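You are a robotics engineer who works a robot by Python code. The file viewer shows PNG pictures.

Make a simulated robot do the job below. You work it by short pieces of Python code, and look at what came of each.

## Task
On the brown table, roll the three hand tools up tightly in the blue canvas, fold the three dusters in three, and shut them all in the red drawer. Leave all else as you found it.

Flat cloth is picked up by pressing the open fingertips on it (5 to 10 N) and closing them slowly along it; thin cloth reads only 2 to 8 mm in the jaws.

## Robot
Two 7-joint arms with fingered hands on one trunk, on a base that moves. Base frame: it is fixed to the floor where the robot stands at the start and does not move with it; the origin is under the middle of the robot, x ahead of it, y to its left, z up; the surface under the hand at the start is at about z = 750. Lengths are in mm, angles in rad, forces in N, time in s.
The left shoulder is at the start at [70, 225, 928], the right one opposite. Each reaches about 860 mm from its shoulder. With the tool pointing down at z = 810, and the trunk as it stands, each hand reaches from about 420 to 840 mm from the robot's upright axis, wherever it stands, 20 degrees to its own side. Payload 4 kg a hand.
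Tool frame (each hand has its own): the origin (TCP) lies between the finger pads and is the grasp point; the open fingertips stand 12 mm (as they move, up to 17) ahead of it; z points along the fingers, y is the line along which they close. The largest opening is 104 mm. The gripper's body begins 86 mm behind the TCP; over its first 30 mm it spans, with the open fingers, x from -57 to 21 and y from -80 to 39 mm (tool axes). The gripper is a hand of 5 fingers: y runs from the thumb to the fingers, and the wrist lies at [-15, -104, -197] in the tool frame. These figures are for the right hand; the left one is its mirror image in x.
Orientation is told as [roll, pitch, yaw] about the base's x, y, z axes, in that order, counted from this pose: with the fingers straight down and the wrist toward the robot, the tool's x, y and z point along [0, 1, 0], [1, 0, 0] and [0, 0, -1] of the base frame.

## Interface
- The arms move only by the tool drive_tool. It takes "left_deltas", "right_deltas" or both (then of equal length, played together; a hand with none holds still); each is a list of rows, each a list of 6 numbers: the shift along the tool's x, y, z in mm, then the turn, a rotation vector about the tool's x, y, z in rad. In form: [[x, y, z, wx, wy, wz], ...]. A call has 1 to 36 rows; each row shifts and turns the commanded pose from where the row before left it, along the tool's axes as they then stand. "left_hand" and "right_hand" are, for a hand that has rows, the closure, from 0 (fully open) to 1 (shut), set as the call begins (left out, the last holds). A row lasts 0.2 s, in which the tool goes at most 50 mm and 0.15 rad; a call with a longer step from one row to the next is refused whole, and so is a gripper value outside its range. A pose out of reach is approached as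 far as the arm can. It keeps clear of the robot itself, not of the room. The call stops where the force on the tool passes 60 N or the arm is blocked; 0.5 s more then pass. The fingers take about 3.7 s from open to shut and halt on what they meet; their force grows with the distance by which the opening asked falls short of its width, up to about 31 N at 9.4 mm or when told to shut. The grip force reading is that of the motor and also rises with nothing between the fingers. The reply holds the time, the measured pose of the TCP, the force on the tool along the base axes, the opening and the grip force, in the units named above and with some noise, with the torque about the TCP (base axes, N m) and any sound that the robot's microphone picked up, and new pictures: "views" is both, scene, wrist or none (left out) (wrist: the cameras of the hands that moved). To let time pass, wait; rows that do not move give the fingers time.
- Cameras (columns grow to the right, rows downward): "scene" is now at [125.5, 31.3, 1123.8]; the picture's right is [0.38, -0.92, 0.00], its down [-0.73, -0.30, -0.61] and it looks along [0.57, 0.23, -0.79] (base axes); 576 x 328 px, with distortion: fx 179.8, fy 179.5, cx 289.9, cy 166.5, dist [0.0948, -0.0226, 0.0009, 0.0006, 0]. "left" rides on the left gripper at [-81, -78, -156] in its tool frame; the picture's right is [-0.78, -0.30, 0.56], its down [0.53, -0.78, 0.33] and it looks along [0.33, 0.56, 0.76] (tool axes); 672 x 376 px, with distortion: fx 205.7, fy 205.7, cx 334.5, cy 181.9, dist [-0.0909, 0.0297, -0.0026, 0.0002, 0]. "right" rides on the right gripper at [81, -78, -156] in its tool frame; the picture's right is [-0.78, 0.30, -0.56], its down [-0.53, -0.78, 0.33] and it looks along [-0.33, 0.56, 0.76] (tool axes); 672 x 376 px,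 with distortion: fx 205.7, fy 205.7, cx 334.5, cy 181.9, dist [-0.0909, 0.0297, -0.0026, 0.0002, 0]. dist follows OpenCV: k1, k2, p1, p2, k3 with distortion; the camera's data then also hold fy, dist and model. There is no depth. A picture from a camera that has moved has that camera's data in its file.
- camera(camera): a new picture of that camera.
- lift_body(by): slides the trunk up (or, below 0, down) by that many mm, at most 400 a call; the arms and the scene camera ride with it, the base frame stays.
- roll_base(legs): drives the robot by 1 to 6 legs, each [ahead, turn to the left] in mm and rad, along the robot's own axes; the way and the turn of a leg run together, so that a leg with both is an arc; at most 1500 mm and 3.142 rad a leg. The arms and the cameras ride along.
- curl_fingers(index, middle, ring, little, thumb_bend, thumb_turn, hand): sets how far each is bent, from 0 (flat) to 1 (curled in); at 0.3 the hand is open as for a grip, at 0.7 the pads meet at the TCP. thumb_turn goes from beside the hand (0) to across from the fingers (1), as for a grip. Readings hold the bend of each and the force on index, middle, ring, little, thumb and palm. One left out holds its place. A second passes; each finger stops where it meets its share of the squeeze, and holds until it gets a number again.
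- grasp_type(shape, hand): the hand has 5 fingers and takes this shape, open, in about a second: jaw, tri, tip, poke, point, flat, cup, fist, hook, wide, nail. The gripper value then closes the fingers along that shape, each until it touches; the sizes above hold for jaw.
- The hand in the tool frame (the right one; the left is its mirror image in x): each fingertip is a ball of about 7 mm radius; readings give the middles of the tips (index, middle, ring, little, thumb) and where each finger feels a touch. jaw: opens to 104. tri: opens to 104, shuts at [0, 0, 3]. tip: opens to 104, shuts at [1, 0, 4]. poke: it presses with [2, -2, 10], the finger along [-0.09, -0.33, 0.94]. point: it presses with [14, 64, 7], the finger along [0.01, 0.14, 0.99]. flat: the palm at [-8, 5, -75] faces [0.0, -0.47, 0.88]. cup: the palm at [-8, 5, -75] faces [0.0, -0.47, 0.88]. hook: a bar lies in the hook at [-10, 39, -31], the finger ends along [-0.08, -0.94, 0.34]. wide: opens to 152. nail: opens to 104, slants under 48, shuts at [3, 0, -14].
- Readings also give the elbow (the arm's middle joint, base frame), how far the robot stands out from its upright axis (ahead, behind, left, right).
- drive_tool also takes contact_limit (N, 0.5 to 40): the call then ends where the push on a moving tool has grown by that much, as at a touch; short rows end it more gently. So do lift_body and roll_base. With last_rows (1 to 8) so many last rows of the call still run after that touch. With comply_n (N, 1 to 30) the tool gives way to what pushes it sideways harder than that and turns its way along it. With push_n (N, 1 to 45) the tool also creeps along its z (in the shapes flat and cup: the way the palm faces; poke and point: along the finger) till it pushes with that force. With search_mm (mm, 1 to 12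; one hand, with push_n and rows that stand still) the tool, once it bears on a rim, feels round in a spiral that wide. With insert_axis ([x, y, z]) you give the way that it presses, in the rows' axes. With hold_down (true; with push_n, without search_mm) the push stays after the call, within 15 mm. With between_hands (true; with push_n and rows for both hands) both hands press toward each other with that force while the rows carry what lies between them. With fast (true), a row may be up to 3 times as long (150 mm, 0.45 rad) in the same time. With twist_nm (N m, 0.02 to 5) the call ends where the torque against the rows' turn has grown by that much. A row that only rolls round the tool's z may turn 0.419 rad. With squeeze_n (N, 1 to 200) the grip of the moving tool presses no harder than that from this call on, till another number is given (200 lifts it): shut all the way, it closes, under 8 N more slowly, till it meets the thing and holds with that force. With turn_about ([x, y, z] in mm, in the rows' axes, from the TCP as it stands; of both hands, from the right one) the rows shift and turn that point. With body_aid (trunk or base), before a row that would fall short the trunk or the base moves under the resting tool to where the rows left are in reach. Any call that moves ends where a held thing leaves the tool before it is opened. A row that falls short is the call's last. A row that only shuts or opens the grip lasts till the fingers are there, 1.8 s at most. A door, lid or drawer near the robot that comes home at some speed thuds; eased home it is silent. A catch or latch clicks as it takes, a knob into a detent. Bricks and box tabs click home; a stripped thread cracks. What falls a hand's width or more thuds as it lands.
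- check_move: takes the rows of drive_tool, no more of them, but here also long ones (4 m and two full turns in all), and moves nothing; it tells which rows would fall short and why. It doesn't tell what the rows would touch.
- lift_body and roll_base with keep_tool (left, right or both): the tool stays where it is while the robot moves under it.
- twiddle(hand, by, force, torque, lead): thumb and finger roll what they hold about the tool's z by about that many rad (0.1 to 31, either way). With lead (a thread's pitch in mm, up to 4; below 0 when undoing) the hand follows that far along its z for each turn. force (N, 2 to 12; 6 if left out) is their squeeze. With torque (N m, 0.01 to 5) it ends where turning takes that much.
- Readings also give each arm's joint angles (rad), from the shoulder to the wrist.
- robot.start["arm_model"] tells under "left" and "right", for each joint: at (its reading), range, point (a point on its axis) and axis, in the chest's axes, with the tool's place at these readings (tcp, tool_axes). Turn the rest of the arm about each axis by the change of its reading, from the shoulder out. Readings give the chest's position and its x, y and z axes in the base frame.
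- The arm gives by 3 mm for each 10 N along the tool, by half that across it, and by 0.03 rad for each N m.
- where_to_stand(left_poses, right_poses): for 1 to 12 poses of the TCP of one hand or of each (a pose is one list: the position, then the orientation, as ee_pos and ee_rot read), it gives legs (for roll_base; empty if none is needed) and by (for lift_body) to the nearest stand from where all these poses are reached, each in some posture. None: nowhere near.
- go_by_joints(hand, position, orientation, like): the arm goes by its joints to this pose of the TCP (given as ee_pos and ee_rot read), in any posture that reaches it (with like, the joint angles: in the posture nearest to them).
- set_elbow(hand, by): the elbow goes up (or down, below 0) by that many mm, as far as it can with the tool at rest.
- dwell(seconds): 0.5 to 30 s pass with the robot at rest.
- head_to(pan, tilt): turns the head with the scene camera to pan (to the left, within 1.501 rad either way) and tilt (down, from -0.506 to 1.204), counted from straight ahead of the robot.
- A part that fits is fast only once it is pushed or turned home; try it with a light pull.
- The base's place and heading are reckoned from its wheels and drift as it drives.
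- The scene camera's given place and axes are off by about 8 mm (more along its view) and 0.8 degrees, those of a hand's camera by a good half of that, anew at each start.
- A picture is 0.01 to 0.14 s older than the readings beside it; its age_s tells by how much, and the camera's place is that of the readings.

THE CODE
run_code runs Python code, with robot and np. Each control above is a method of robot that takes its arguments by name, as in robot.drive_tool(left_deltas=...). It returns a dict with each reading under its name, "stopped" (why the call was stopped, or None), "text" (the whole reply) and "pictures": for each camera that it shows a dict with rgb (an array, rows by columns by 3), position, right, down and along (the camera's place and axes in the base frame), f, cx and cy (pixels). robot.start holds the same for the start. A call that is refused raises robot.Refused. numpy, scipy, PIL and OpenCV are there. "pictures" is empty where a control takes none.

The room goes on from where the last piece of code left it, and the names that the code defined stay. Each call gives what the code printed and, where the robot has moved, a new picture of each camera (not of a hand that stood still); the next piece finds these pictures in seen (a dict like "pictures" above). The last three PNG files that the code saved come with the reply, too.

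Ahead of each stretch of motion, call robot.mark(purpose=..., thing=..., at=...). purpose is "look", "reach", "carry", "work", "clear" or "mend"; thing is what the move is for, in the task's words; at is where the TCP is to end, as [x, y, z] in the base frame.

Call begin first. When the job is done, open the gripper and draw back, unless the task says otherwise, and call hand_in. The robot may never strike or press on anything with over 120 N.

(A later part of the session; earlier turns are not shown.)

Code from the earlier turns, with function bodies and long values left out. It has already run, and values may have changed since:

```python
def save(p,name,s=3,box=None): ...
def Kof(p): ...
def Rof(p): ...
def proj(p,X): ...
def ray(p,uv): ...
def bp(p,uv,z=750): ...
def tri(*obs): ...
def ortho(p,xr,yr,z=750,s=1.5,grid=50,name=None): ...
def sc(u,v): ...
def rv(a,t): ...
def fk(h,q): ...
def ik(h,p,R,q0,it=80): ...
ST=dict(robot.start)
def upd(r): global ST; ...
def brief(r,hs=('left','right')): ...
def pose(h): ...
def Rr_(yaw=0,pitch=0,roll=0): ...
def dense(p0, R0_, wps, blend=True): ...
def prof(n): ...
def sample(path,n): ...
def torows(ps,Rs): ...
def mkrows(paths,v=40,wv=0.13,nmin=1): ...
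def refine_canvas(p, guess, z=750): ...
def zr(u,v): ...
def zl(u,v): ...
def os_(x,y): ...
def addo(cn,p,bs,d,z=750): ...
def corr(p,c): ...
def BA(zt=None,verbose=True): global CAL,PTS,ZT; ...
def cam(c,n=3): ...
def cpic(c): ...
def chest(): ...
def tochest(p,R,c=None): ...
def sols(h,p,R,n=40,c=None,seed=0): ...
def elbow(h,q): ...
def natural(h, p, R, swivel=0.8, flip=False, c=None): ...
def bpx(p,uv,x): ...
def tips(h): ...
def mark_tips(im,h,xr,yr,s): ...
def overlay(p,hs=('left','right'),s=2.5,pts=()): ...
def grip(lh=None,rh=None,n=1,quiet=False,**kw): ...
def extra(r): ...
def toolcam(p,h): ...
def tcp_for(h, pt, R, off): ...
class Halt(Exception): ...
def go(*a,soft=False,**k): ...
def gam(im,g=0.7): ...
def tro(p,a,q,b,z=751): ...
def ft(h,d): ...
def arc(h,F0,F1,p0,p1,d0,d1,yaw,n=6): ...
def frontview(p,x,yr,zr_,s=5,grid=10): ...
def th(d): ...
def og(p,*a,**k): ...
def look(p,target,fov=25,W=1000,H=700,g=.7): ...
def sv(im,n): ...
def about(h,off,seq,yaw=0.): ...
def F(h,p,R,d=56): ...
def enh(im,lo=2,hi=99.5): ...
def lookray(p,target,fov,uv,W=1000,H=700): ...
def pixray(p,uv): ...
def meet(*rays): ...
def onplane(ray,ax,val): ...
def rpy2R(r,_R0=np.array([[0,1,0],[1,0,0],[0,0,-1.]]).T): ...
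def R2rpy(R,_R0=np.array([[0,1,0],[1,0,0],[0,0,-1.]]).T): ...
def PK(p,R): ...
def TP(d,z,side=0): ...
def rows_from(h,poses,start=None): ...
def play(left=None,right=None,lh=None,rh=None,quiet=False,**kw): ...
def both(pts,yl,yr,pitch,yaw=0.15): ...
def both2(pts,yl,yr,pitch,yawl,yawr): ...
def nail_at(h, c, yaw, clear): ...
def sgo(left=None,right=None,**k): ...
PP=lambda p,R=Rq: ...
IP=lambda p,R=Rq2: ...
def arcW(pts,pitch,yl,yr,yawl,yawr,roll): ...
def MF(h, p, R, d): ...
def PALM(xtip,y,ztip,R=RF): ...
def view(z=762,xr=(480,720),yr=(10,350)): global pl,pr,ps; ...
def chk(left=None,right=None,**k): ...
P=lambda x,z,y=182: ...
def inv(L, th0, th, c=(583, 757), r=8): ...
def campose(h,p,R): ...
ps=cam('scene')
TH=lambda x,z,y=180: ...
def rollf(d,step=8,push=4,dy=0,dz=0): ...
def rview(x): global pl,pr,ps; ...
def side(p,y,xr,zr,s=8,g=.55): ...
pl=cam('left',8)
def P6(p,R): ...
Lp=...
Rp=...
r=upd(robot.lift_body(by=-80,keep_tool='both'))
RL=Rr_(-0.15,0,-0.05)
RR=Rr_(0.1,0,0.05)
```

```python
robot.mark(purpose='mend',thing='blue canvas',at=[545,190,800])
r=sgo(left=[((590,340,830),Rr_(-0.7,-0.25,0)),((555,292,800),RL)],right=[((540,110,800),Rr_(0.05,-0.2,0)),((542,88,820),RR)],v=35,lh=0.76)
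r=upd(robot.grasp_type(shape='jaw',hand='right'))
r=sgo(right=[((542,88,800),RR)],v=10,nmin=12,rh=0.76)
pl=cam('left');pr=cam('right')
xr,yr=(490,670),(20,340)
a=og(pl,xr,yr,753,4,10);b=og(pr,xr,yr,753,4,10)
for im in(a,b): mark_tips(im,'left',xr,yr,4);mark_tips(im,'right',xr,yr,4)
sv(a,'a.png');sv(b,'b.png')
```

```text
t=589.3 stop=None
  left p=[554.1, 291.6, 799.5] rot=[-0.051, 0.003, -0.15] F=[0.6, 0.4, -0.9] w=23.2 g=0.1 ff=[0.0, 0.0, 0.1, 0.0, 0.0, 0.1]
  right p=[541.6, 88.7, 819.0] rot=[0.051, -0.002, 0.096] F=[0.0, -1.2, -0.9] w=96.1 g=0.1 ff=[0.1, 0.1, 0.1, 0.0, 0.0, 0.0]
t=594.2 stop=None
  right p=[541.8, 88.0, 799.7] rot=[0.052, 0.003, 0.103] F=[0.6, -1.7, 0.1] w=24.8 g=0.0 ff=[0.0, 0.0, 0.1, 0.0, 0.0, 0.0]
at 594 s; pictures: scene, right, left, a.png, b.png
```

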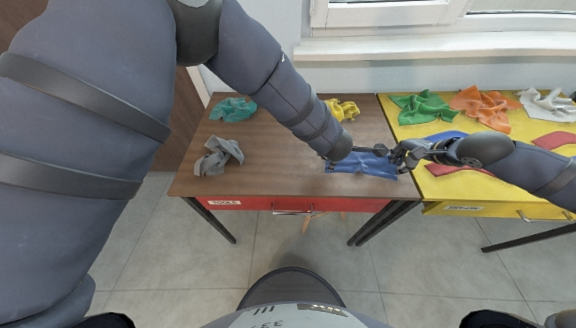

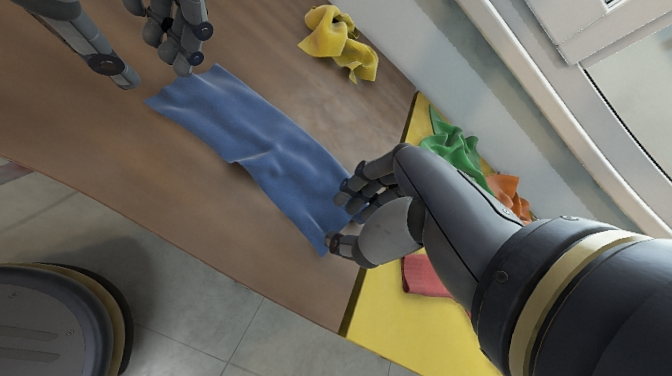

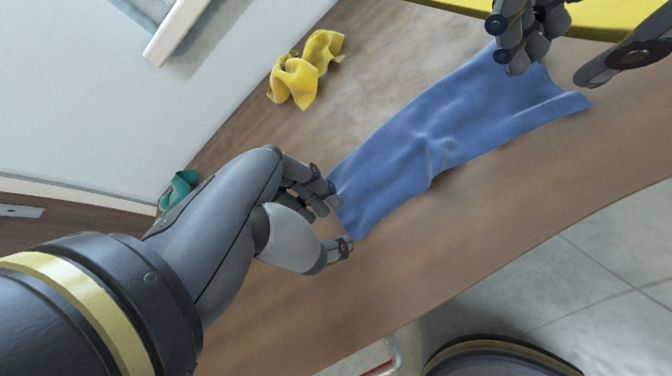

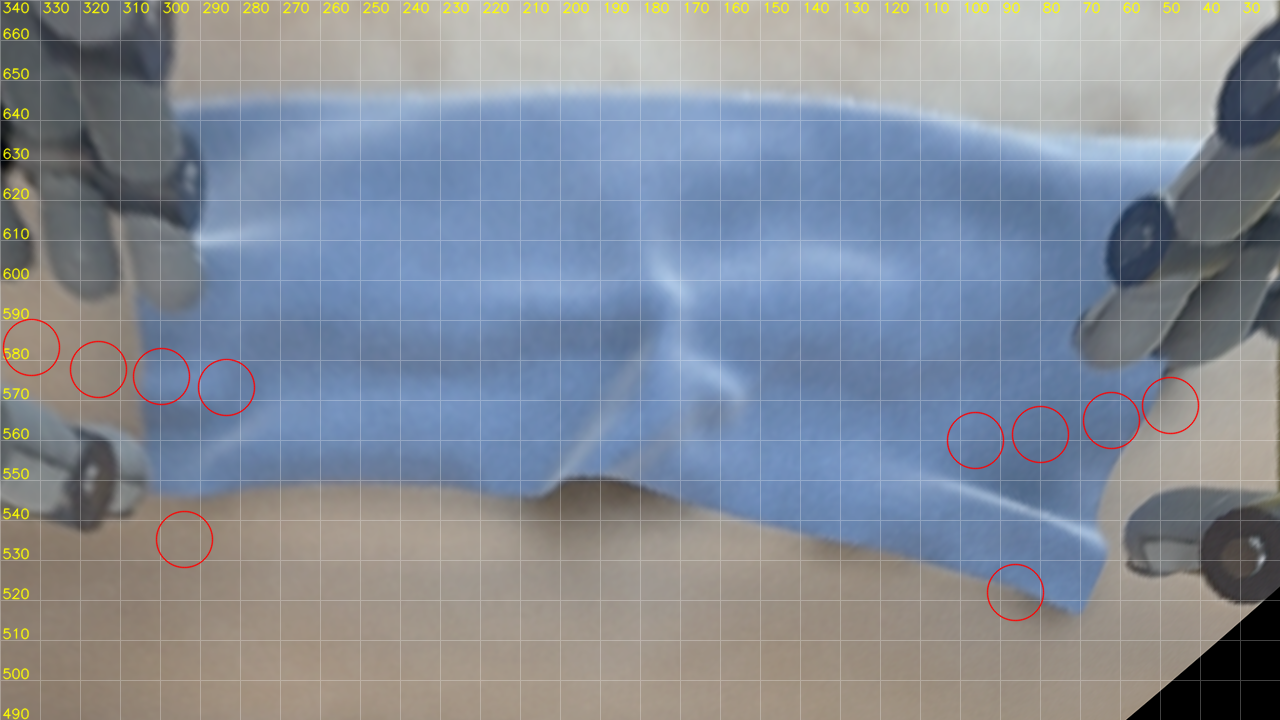

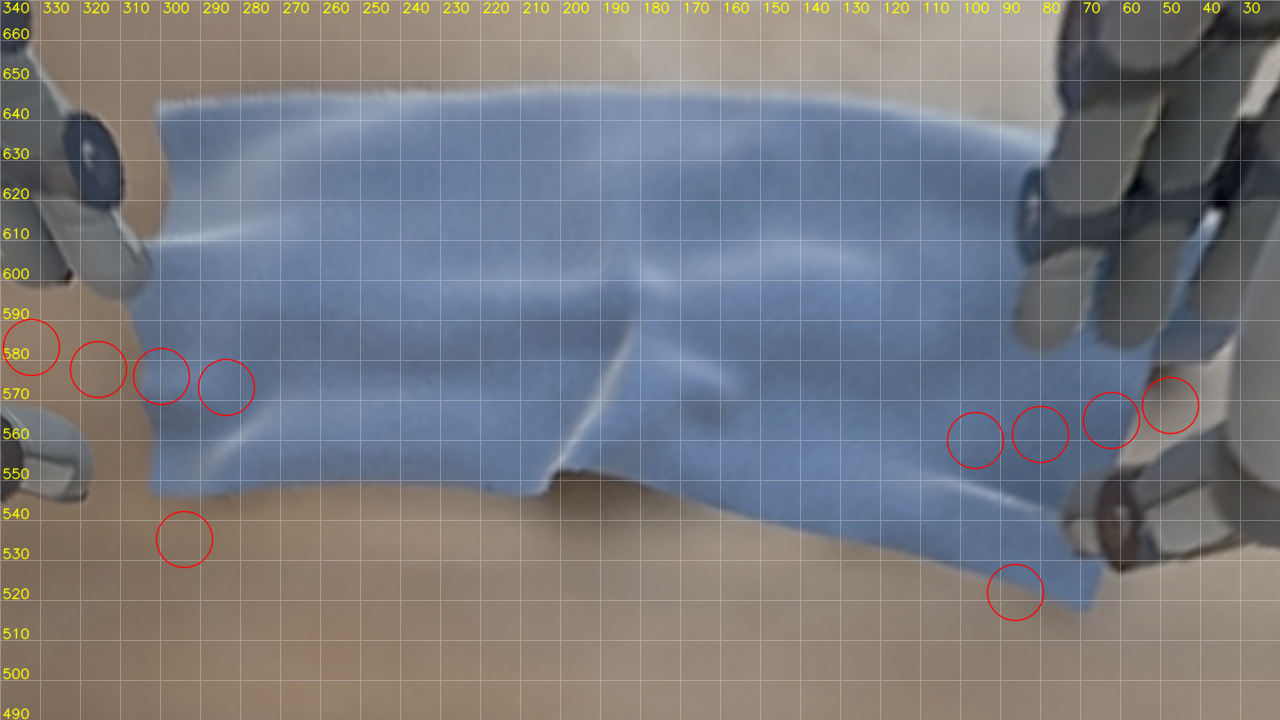

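```python
RL=Rr_(-0.15,0.02,-0.02);RR=Rr_(0.07,0.02,0.02)
r=sgo(left=[((553,289,778),RL),((553,289,762),RL)],right=[((532,84,778),RR),((532,84,762),RR)],v=9)
r=grip(lh=1.0,rh=1.0,n=6,push_n=4,squeeze_n=16)
print(tips('left').round(1));print(tips('right').round(1))
r=sgo(left=[((556,289,785),RL),((570,291,815),RL)],right=[((540,82,785),RR),((562,78,815),RR)],v=10)
pl=cam('left');pr=cam('right')
sv(np.hstack([look(pl,(580,190,785),75,750,600),look(pr,(580,170,785),75,750,600)]),'l.png')
```

```text
t=595.9 stop=None
  left p=[553.2, 288.7, 762.8] rot=[-0.021, 0.016, -0.152] F=[1.8, 0.3, 2.4] w=23.2 g=0.0 ff=[0.0, 0.0, 0.0, 0.0, 0.0, 0.1]
  right p=[531.9, 84.2, 762.6] rot=[0.019, 0.021, 0.07] F=[-0.6, -0.3, 0.9] w=24.8 g=0.1 ff=[0.0, 0.0, 0.1, 0.1, 0.0, 0.0]
t=598.6 stop=None
  left p=[552.5, 289.2, 762.4] rot=[-0.021, 0.016, -0.152] F=[1.4, 0.5, 4.6] w=0.0 g=15.9 ff=[0.0, 0.1, 0.0, 0.0, 0.0, 0.0]
  right p=[532.0, 84.3, 762.0] rot=[0.019, 0.019, 0.07] F=[-1.2, 1.4, 3.7] w=0.0 g=16.0 ff=[0.0, 0.0, 0.1, 0.0, 0.1, 0.0]
   >> left_mean force: [1.17, 0.41, 3.68]
   >> right_mean force: [-1.34, 1.18, 3.63]
[[552.2 281.  759.2]
 [555.7 300.1 758.5]
 [557.4 316.9 761. ]
 [561.2 331.8 774. ]
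 [550.5 289.8 759.5]]
[[535.5  89.7 757.3]
 [531.1  73.2 758. ]
 [534.1  55.9 761.7]
 [536.8  43.1 773.8]
 [527.2  83.  758.6]]
t=600.7 stop=None
  left p=[571.3, 290.7, 813.7] rot=[-0.021, 0.017, -0.152] F=[0.7, -1.6, 0.0] w=0.0 g=3.3 ff=[0.0, 0.0, 0.0, 0.0, 0.0, 0.0]
  right p=[561.4, 78.3, 812.9] rot=[0.019, 0.023, 0.07] F=[-1.2, 0.1, -1.7] w=0.0 g=3.0 ff=[0.1, 0.0, 0.0, 0.0, 0.0, 0.1]
at 603 s; pictures: scene, right, left, l.png
```

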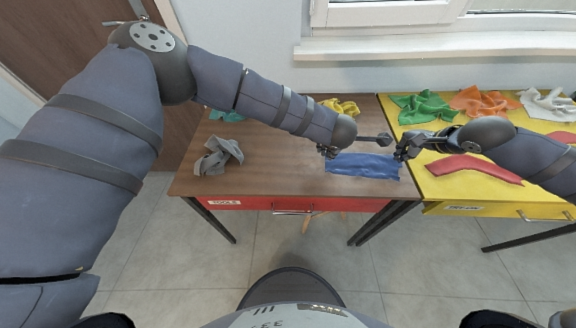

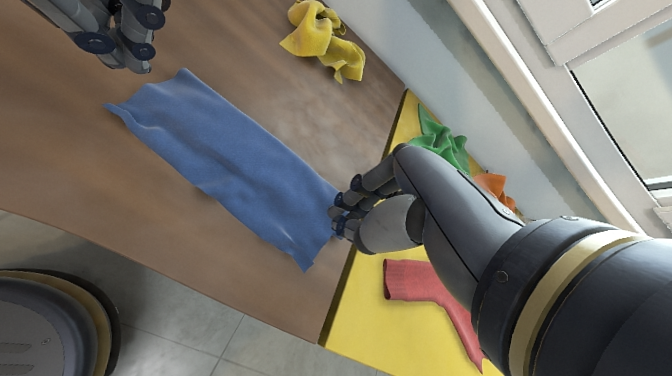

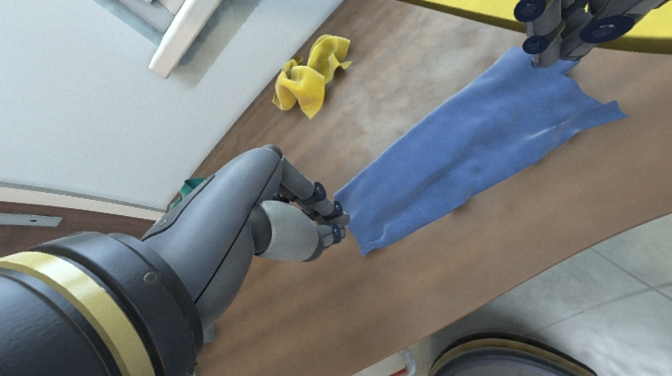

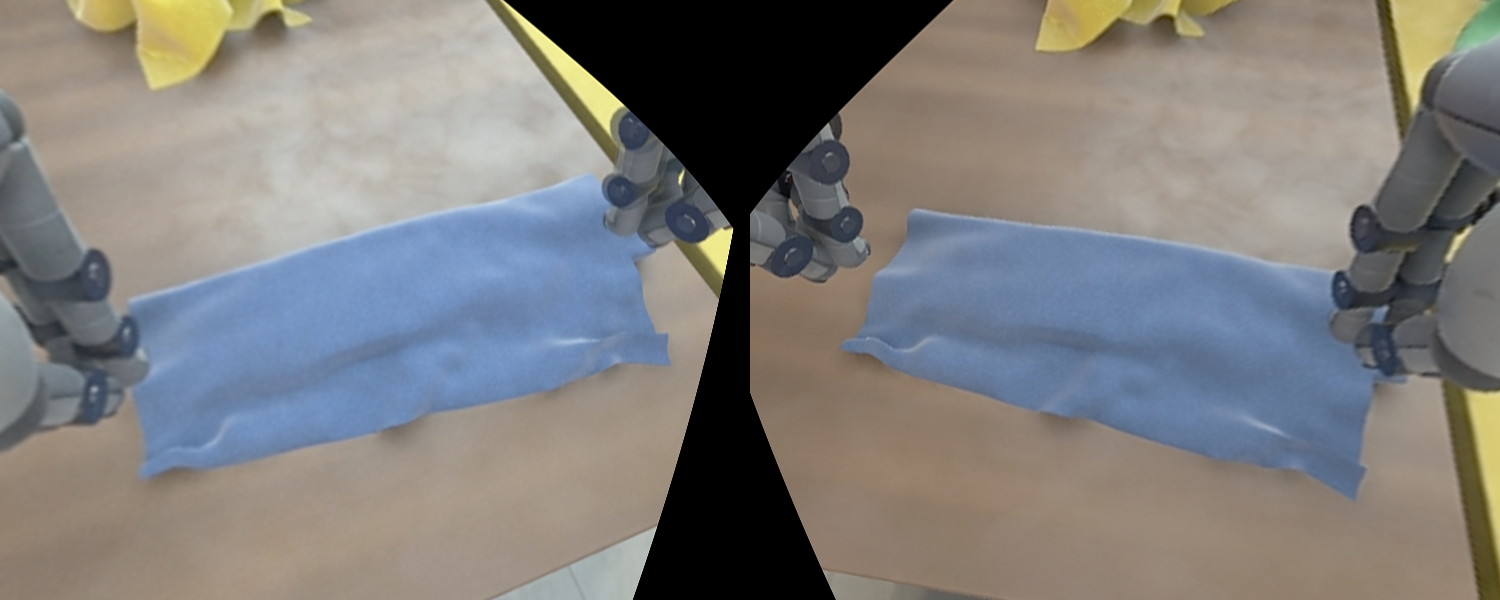

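```python
robot.mark(purpose='mend',thing='blue canvas',at=[552,185,785])
r=sgo(left=[((563,287,785),RL)],right=[((542,84,785),RR)],v=8,nmin=6,lh=0.73,rh=0.71,squeeze_n=200)
pl=cam('left');pr=cam('right')
xr,yr=(490,670),(20,340)
a=og(pl,xr,yr,753,4,10);b=og(pr,xr,yr,753,4,10)
for im in(a,b): mark_tips(im,'left',xr,yr,4);mark_tips(im,'right',xr,yr,4)
sv(a,'a.png');sv(b,'b.png');print(tips('left').round(1));print(tips('right').round(1))
```

```text
t=605.6 stop=None
  left p=[562.8, 287.5, 785.0] rot=[-0.021, 0.017, -0.143] F=[0.9, 0.0, -0.5] w=30.4 g=0.0 ff=[0.0, 0.1, 0.0, 0.0, 0.0, 0.0]
  right p=[542.6, 83.2, 785.7] rot=[0.019, 0.021, 0.07] F=[-1.8, -1.0, -0.5] w=30.7 g=0.0 ff=[0.0, 0.0, 0.0, 0.0, 0.1, 0.0]
[[582.6 278.2 780.9]
 [585.3 295.5 780.2]
 [587.9 312.  783.8]
 [591.7 326.5 795.2]
 [540.8 289.9 783.1]]
[[563.7  90.1 781. ]
 [565.5  74.2 781. ]
 [567.6  57.2 784.7]
 [569.3  40.6 796.8]
 [519.2  81.9 782.7]]
at 606 s; pictures: scene, right, left, a.png, b.png
```

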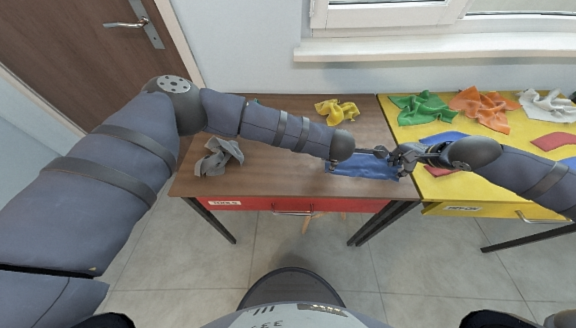

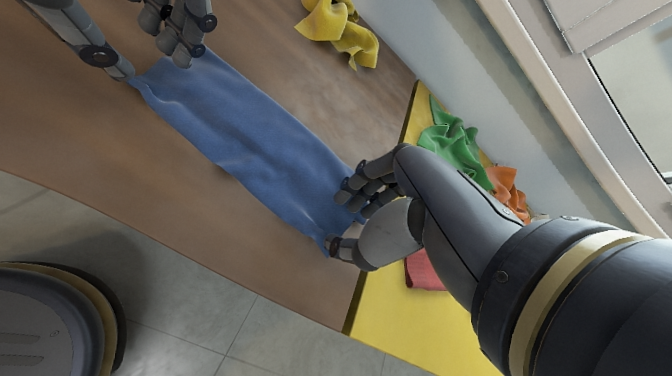

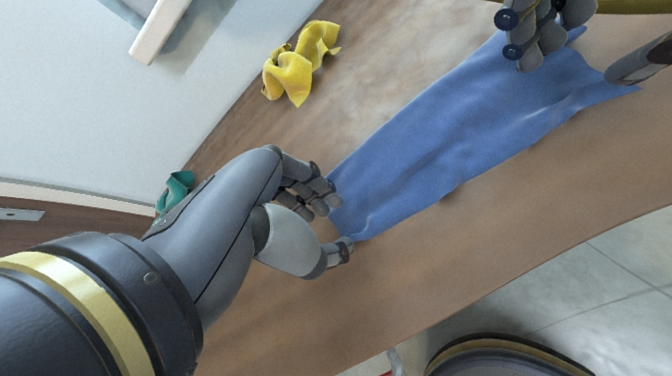

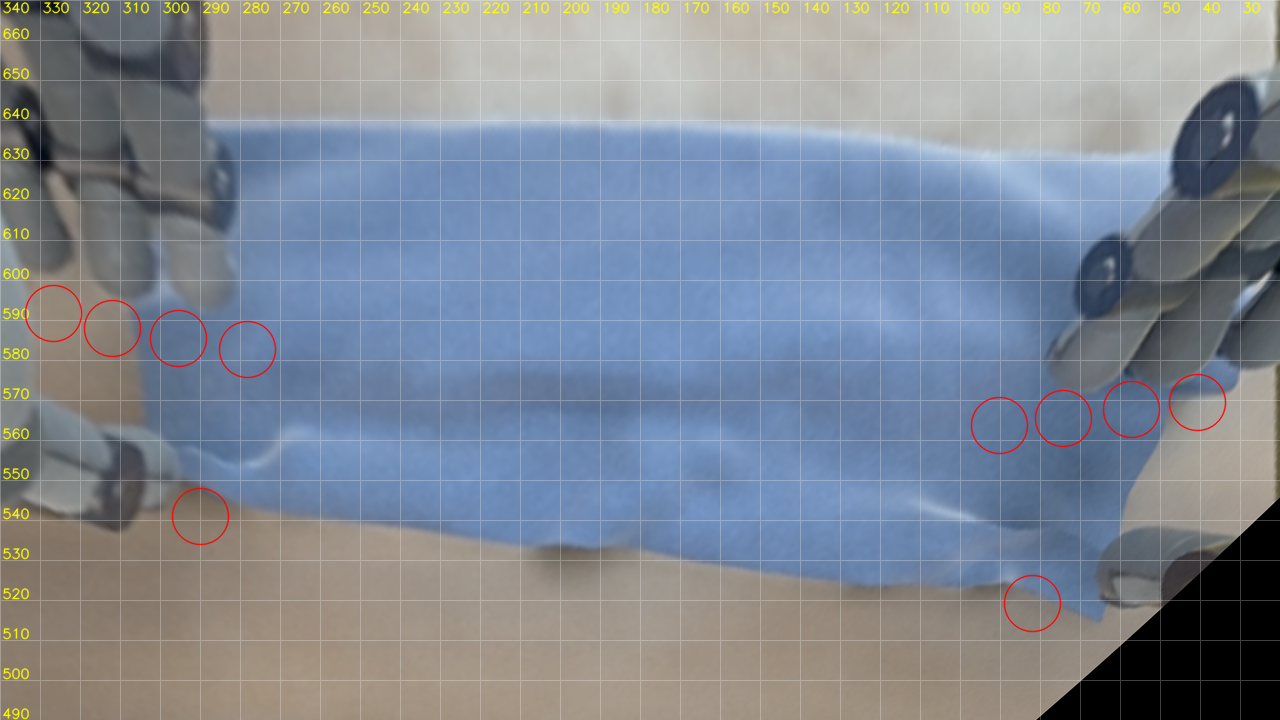

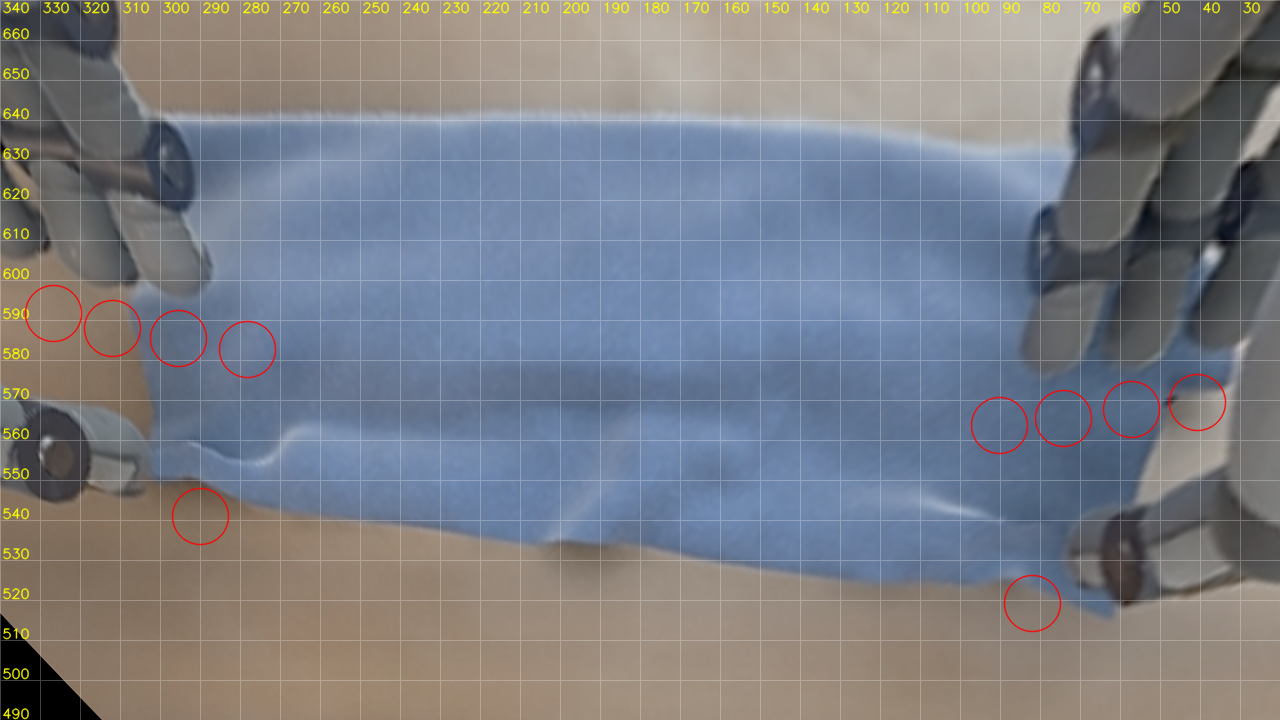

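```python
tl=np.array(ST['left_fingertips'][4]);tr=np.array(ST['right_fingertips'][4])
def TL(x,z,pit,y=287): R=Rr_(-0.15,pit,-0.02);return (tcp_for('left',(x,y,z),R,tl),R)
def TR(x,z,pit,y=82): R=Rr_(0.07,pit,0.02);return (tcp_for('right',(x,y,z),R,tr),R)
print(chk(left=[TL(556,770,-0.35),TL(556,758,-0.35),TL(496,758,-0.35),TL(495,758,0)],right=[TR(532,770,-0.35),TR(532,758,-0.35),TR(472,758,-0.35),TR(472,758,0)]))
r=sgo(left=[TL(556,770,-0.3),TL(556,758,-0.3)],right=[TR(532,770,-0.3),TR(532,758,-0.3)],v=9)
r=sgo(left=[TL(495,757.3,-0.3)],right=[TR(473,757.3,-0.3)],v=10)
print(tips('left').round(1)[[0,4]]);print(tips('right').round(1)[[0,4]])
pl=cam('left');pr=cam('right')
xr,yr=(450,630),(20,340)
a=og(pl,xr,yr,753,4,10);b=og(pr,xr,yr,753,4,10)
for im in(a,b): mark_tips(im,'left',xr,yr,4);mark_tips(im,'right',xr,yr,4)
sv(a,'a.png');sv(b,'b.png')
```

```text
every row is in reach
t=607.7 stop=None
  left p=[575.2, 283.8, 768.5] rot=[-0.016, -0.293, -0.152] F=[-0.9, 1.4, 4.1] w=30.7 g=7.2 ff=[0.0, 0.0, 0.0, 0.0, 0.1, 0.1]
  right p=[552.7, 83.7, 768.6] rot=[0.019, -0.304, 0.07] F=[-2.1, -0.9, 1.2] w=30.7 g=0.2 ff=[0.0, 0.0, 0.0, 0.1, 0.1, 0.0]
t=609.5 stop=stopped in row 5 (left hand): the held thing left the tool; the commanded pose is now the measured one
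  left p=[537.2, 284.9, 768.6] rot=[-0.019, -0.295, -0.15] F=[2.9, -1.2, 4.5] w=31.0 g=0.1 ff=[0.0, 0.0, 0.0, 0.0, 1.3, 0.0]
  right p=[515.5, 83.0, 769.4] rot=[0.019, -0.302, 0.07] F=[1.1, -1.9, 1.1] w=31.0 g=0.0 ff=[0.1, 0.0, 0.0, 0.0, 0.0, 0.0]
   >> left_touch: [-, -, -, -, [-2.9, -25.7, 12.3]]
Traceback (most recent call last):
  File "code183", line 6, in <module>
    r=sgo(left=[TL(495,757.3,-0.3)],right=[TR(473,757.3,-0.3)],v=10)
  File "code118", line 7, in sgo
    return go(left=left,right=right,**k)
  File "code25", line 8, in go
    raise Halt(str(r['stopped']))
Halt: stopped in row 5 (left hand): the held thing left the tool; the commanded pose is now the measured one
at 610 s; pictures: scene, right, left
```

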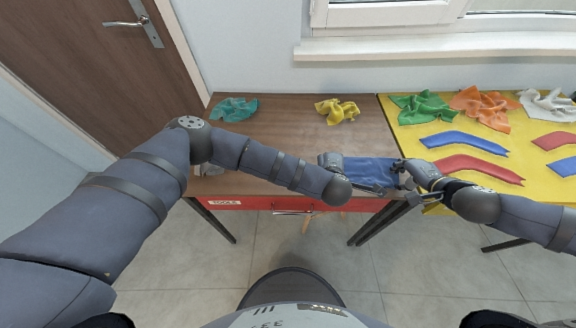

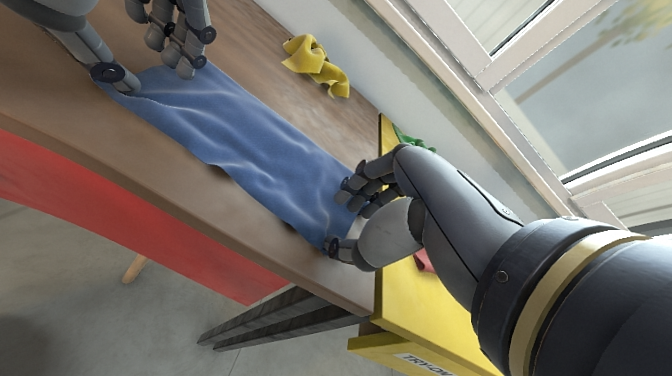

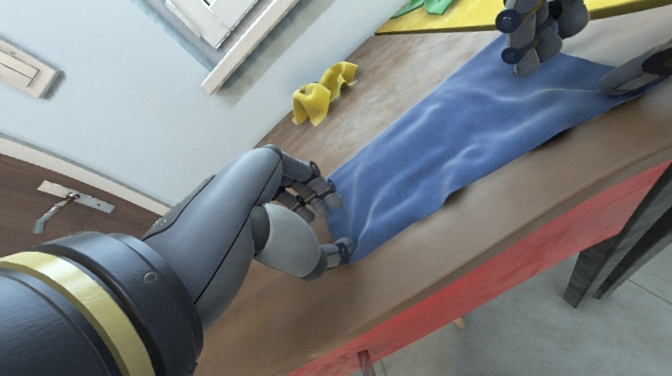

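```python
r=sgo(left=[TL(495,757.5,-0.3)],right=[TR(474,757.5,-0.3)],v=10,soft=True)
print(tips('left').round(1)[[0,4]]);print(tips('right').round(1)[[0,4]])
pl=cam('left');pr=cam('right')
xr,yr=(450,630),(20,340)
a=og(pl,xr,yr,753,4,10);b=og(pr,xr,yr,753,4,10)
for im in(a,b): mark_tips(im,'left',xr,yr,4);mark_tips(im,'right',xr,yr,4)
sv(a,'a.png');sv(b,'b.png')
```

```text
t=610.9 stop=None
  left p=[516.5, 284.4, 767.5] rot=[-0.023, -0.298, -0.148] F=[2.7, -0.9, 8.1] w=30.7 g=0.1 ff=[0.0, 0.0, 0.0, 0.0, 2.5, 0.1]
  right p=[496.6, 83.4, 768.5] rot=[0.019, -0.305, 0.07] F=[-0.8, -1.8, 3.5] w=29.4 g=0.0 ff=[0.0, 0.1, 0.1, 0.1, 0.3, 0.0]
   >> left_touch: [-, -, -, -, [-4.0, -23.0, 10.9]]
[[536.8 274.8 770.1]
 [498.4 287.4 760.3]]
[[518.   90.3 771. ]
 [477.3  82.3 759. ]]
at 611 s; pictures: scene, right, left, a.png, b.png
```

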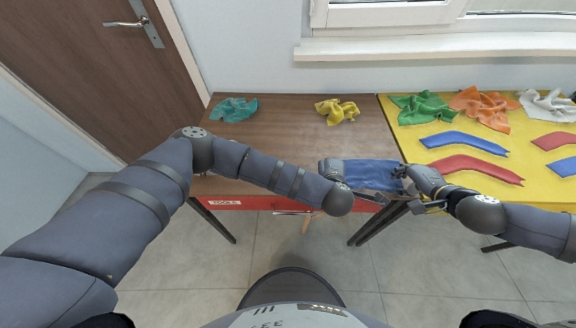

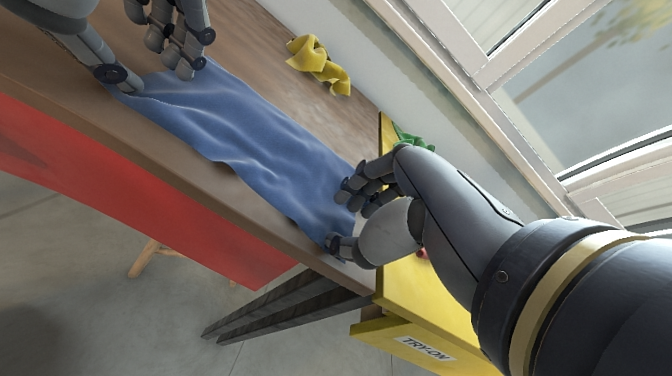

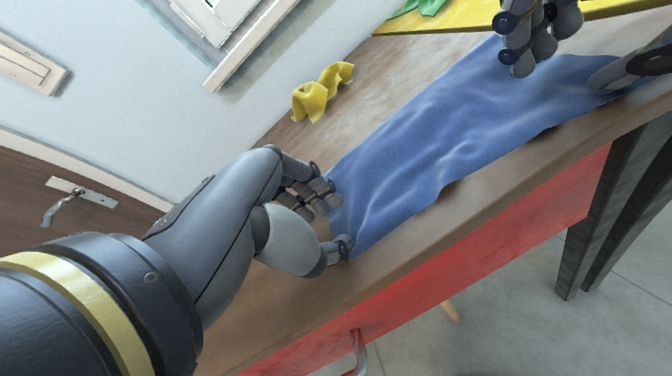

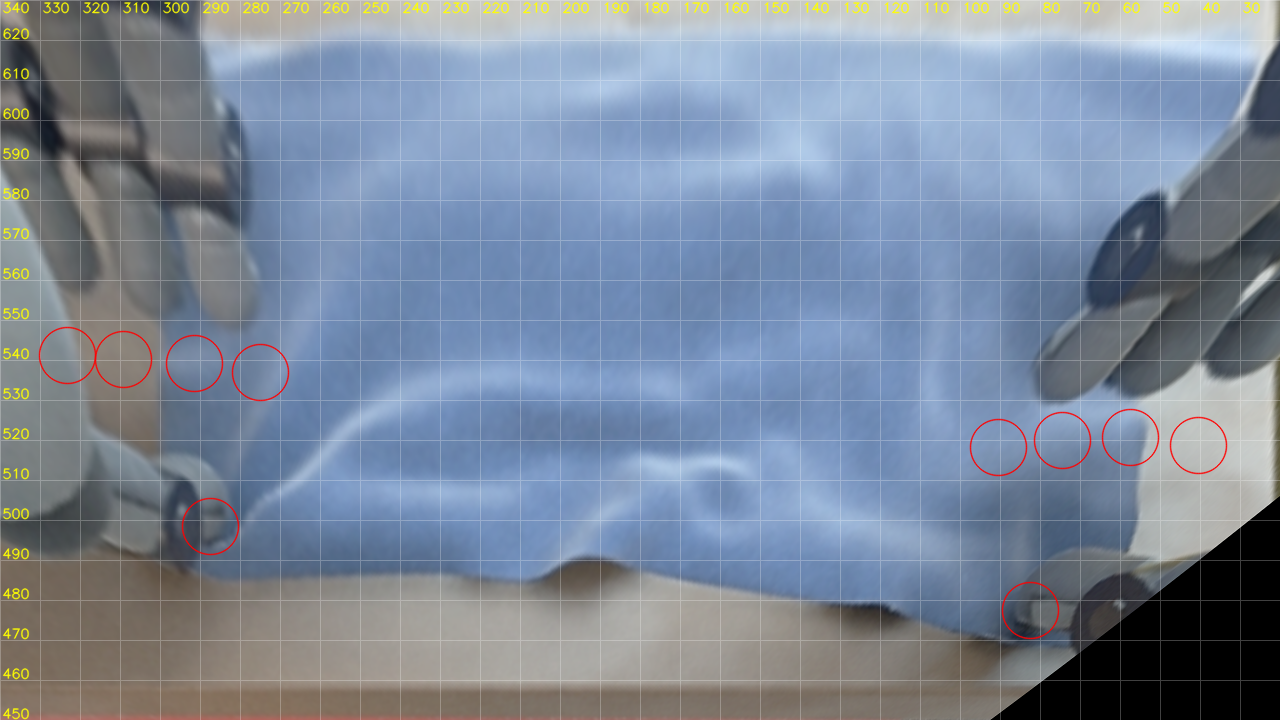

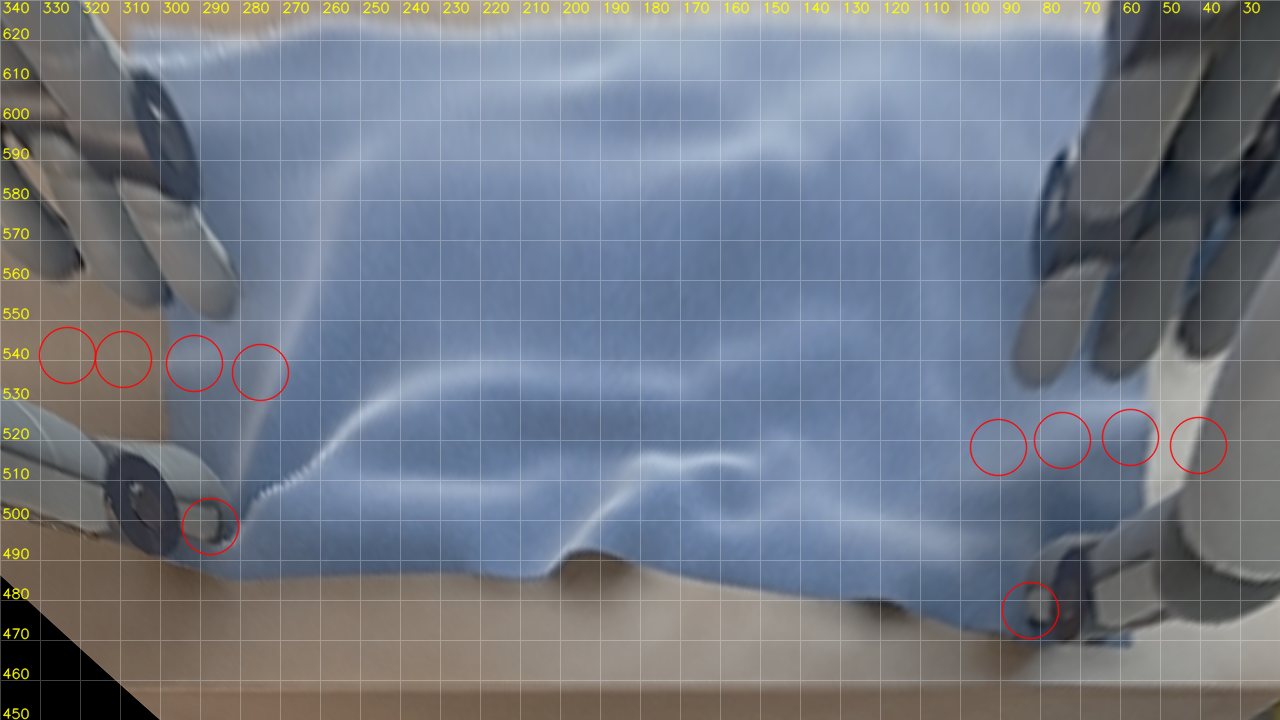

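```python
r=sgo(left=[TL(496,758.3,-0.02)],right=[TR(475,758.0,-0.02)],v=8,wv=0.08,soft=True)
r=grip(lh=1.0,rh=1.0,n=7,push_n=6,squeeze_n=16)
print(tips('left').round(1));print(tips('right').round(1))
RL=Rr_(-0.15,-0.02,-0.03);RR=Rr_(0.08,-0.02,0.03)
r=sgo(left=[((520,286,785),RL),((545,288,815),RL)],right=[((500,83,785),RR),((530,80,820),RR)],v=12,soft=True)
pl=cam('left');pr=cam('right')
sv(np.hstack([look(pl,(560,190,785),75,750,600),look(pr,(560,170,785),75,750,600)]),'l.png')
```

```text
t=612.6 stop=None
  left p=[517.6, 283.6, 762.7] rot=[-0.023, -0.026, -0.148] F=[4.4, 0.6, 7.9] w=32.2 g=0.1 ff=[0.0, 0.0, 0.1, 0.0, 0.4, 0.0]
  right p=[497.6, 83.6, 762.2] rot=[0.024, -0.016, 0.068] F=[-0.4, -0.5, 4.2] w=32.5 g=4.9 ff=[0.0, 0.0, 0.0, 0.0, 0.1, 0.0]
   >> left_touch: [-, -, -, -, [-3.4, -28.3, 11.3]]
t=619.1 stop=None
  left p=[515.3, 283.9, 762.8] rot=[-0.021, -0.017, -0.152] F=[0.6, -0.4, 4.8] w=27.9 g=0.1 ff=[0.1, 0.0, 0.1, 0.0, 0.2, 0.0]
  right p=[498.0, 84.7, 761.2] rot=[0.026, -0.023, 0.07] F=[-0.8, -1.0, 6.2] w=0.6 g=15.5 ff=[0.1, 0.0, 0.0, 0.0, 0.1, 0.1]
   >> left_mean force: [-0.01, -0.19, 5.98]
   >> right_mean force: [-0.18, -1.17, 5.88]
[[535.4 274.3 759.3]
 [537.8 290.8 758.8]
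 [539.7 308.5 762.8]
 [544.1 321.9 774.6]
 [493.1 287.1 759.2]]
[[503.3  91.2 757.2]
 [503.9  74.2 758.3]
 [500.9  57.2 760. ]
 [503.6  40.8 772. ]
 [496.8  83.7 761. ]]
t=621.1 stop=None
  left p=[547.0, 289.4, 811.8] rot=[-0.024, -0.028, -0.15] F=[0.6, -0.5, 0.3] w=27.6 g=0.1 ff=[0.0, 0.0, 0.0, 0.0, 0.0, 0.0]
  right p=[530.6, 78.8, 816.1] rot=[0.026, -0.016, 0.077] F=[-0.4, -0.5, -0.8] w=0.6 g=15.7 ff=[0.1, 0.0, 0.0, 0.0, 0.0, 0.0]
at 624 s; pictures: scene, right, left, l.png
```

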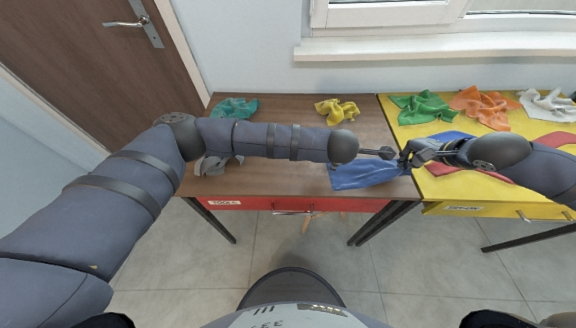

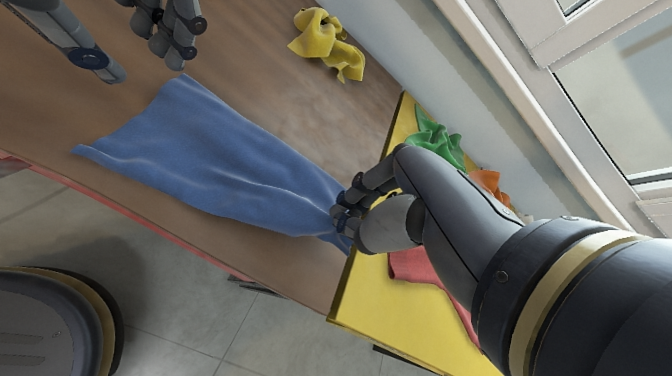

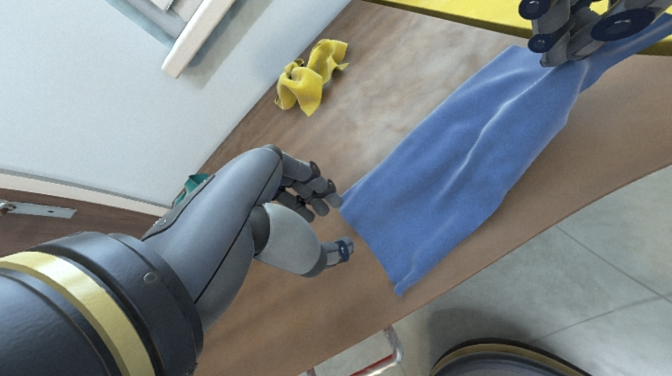

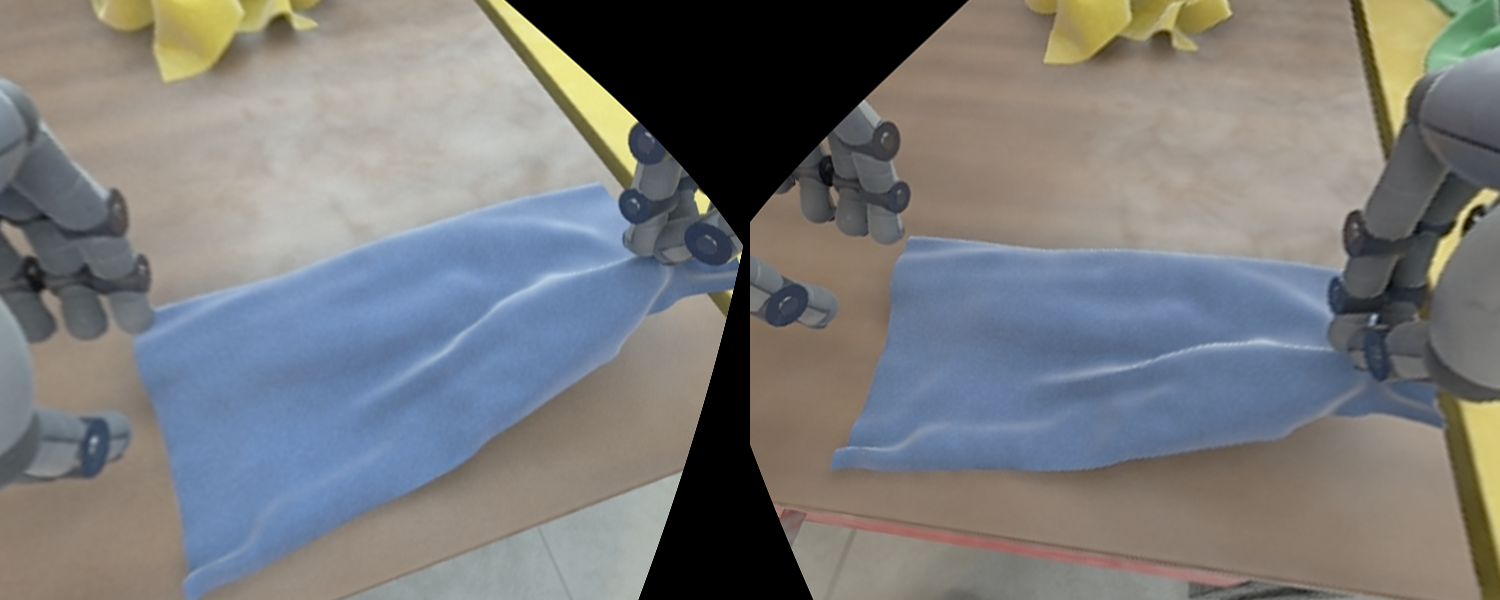

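```python
xr,yr=(450,630),(150,340)
a=og(pl,xr,yr,753,3.8,10);b=og(pr,xr,yr,753,3.8,10)
sv(np.hstack([a,b]),'a.png');print(r['text'])
```

```text
time_s: 621.1
left_ee_pos: [547.0, 289.4, 811.8]
left_ee_rot: [-0.024, -0.028, -0.15]
left_contact_force: [0.6, -0.5, 0.3]
left_wrist_torque: [-0.07, 0.03, -0.02]
left_gripper_width: 27.6
left_grasp_force: 0.1
left_shape: jaw
left_bend: [0.6, 0.6, 0.59, 0.59, 0.6, 1.0]
left_finger forces: [0.0, 0.0, 0.0, 0.0, 0.0, 0.0]
left_fingertips: [[-6.4, 21.3, 4.0], [10.3, 21.1, 4.1], [28.0, 20.4, -0.2], [41.7, 22.9, -12.3], [0.7, -22.0, 3.0]]
left_joint angles: [1.34, 0.026, -1.63, 1.677, 0.661, -1.471, 1.548]
left_elbow: [443.0, 636.0, 1023.0]
right_ee_pos: [530.6, 78.8, 816.1]
right_ee_rot: [0.026, -0.016, 0.077]
right_contact_force: [-0.4, -0.5, -0.8]
right_wrist_torque: [0.19, 0.04, 0.14]
right_gripper_width: 0.6
right_grasp_force: 15.7
right_shape: jaw
right_bend: [0.7, 0.71, 0.71, 0.71, 0.71, 1.0]
right_finger forces: [0.1, 0.0, 0.0, 0.0, 0.0, 0.0]
right_fingertips: [[5.1, 5.6, 4.6], [-11.0, 5.1, 2.7], [-27.7, 0.9, 0.5], [-43.9, 2.8, -11.9], [-0.9, -1.3, 0.1]]
right_joint angles: [0.464, 1.429, -0.702, 2.162, 0.89, -0.927, 0.812]
right_elbow: [178.0, -134.0, 1053.0]
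left joints allow a turn about the tool's z of: [2.793, -1.222]
right joints allow a turn about the tool's z of: [2.094, -3.665]
trunk travel left (down, up): [-594.0, 346.0]
robot x, y, heading: [60.3, 411.9, 0.024]
stands out: [550.0, 270.0, 310.0, 620.0]
chest position: [56.9, 413.4, 1099.2]
chest axes: [[0.9998, 0.0209, -0.0003], [-0.0209, 0.9998, 0.0001], [0.0003, -0.0001, 1.0]]
head pan, tilt: [0.0, 0.951]
at 624 s; pictures: a.png
```

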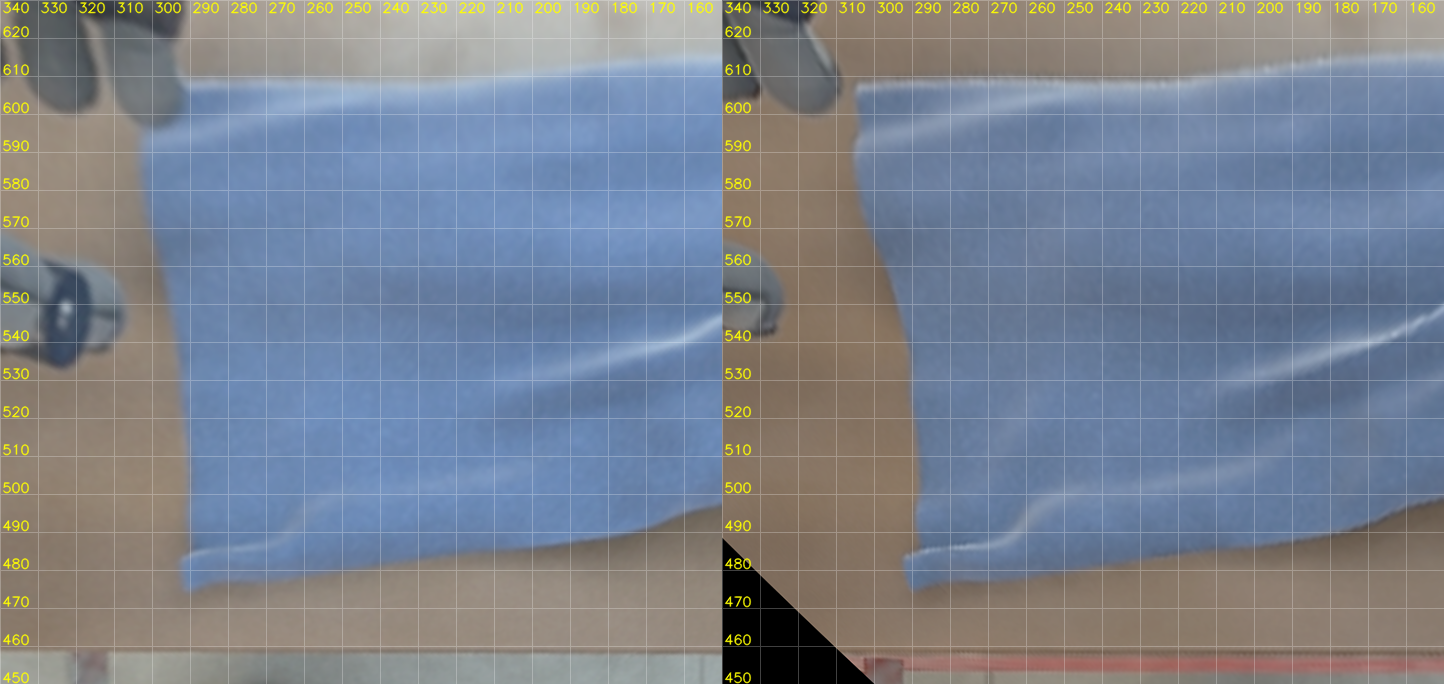

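```python
robot.mark(purpose='mend',thing='blue canvas',at=[505,275,762])
RL=Rr_(-0.15,-0.02,-0.03)
r=sgo(left=[((505,275,785),RL),((505,275,763),RL)],v=12,lh=0.72,squeeze_n=200)
r=grip(lh=1.0,n=7,push_n=5,squeeze_n=20)
print(tips('left').round(1))
```

```text
t=626.7 stop=None
  left p=[504.8, 274.1, 762.9] rot=[-0.035, -0.014, -0.15] F=[1.7, 0.4, 3.3] w=27.9 g=0.1 ff=[0.1, 0.0, 0.1, 0.0, 0.1, 0.0]
t=630.0 stop=None
  left p=[504.2, 273.5, 762.7] rot=[-0.035, -0.016, -0.15] F=[0.3, -2.0, 4.2] w=0.0 g=20.2 ff=[0.0, 0.0, 0.1, 0.1, 0.1, 0.1]
   >> left_mean force: [0.41, -1.92, 4.83]
   >> right_mean force: [-0.61, -0.71, -1.15]
[[505.9 266.  758.7]
 [509.2 284.4 758. ]
 [508.2 300.7 760.3]
 [512.4 316.4 772. ]
 [504.  274.5 761.3]]
at 630 s; pictures: scene, left
```

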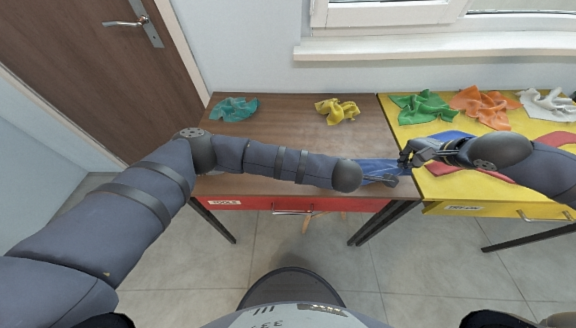

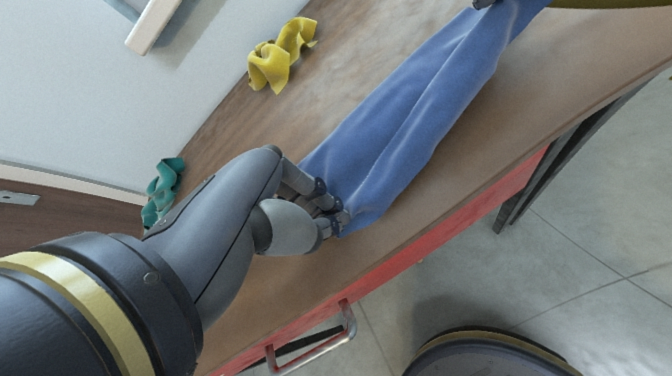

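```python
robot.mark(purpose='mend',thing='blue canvas',at=[620,180,862])
RL=Rr_(-0.15,-0.02,-0.05);RR=Rr_(0.1,-0.02,0.05)
r=sgo(left=[((515,277,790),RL),((555,282,835),RL),((620,284,858),RL)],right=[((535,78,825),RR),((560,76,848),RR),((620,74,866),RR)],v=16,soft=True)
view(762,(480,720))
sv(np.hstack([look(pl,(590,190,775),65,750,600),look(pr,(590,170,775),65,750,600)]),'l.png')
```

```text
t=633.4 stop=None
  left p=[620.5, 284.2, 855.8] rot=[-0.049, -0.021, -0.15] F=[0.6, -0.7, 0.4] w=0.0 g=20.0 ff=[0.1, 0.0, 0.1, 0.0, 0.0, 0.0]
  right p=[620.2, 74.6, 865.3] rot=[0.051, -0.017, 0.103] F=[0.1, -1.5, -1.0] w=0.6 g=15.9 ff=[0.0, 0.0, 0.1, 0.1, 0.0, 0.0]
at 634 s; pictures: scene, right, left, o.png, l.png
```

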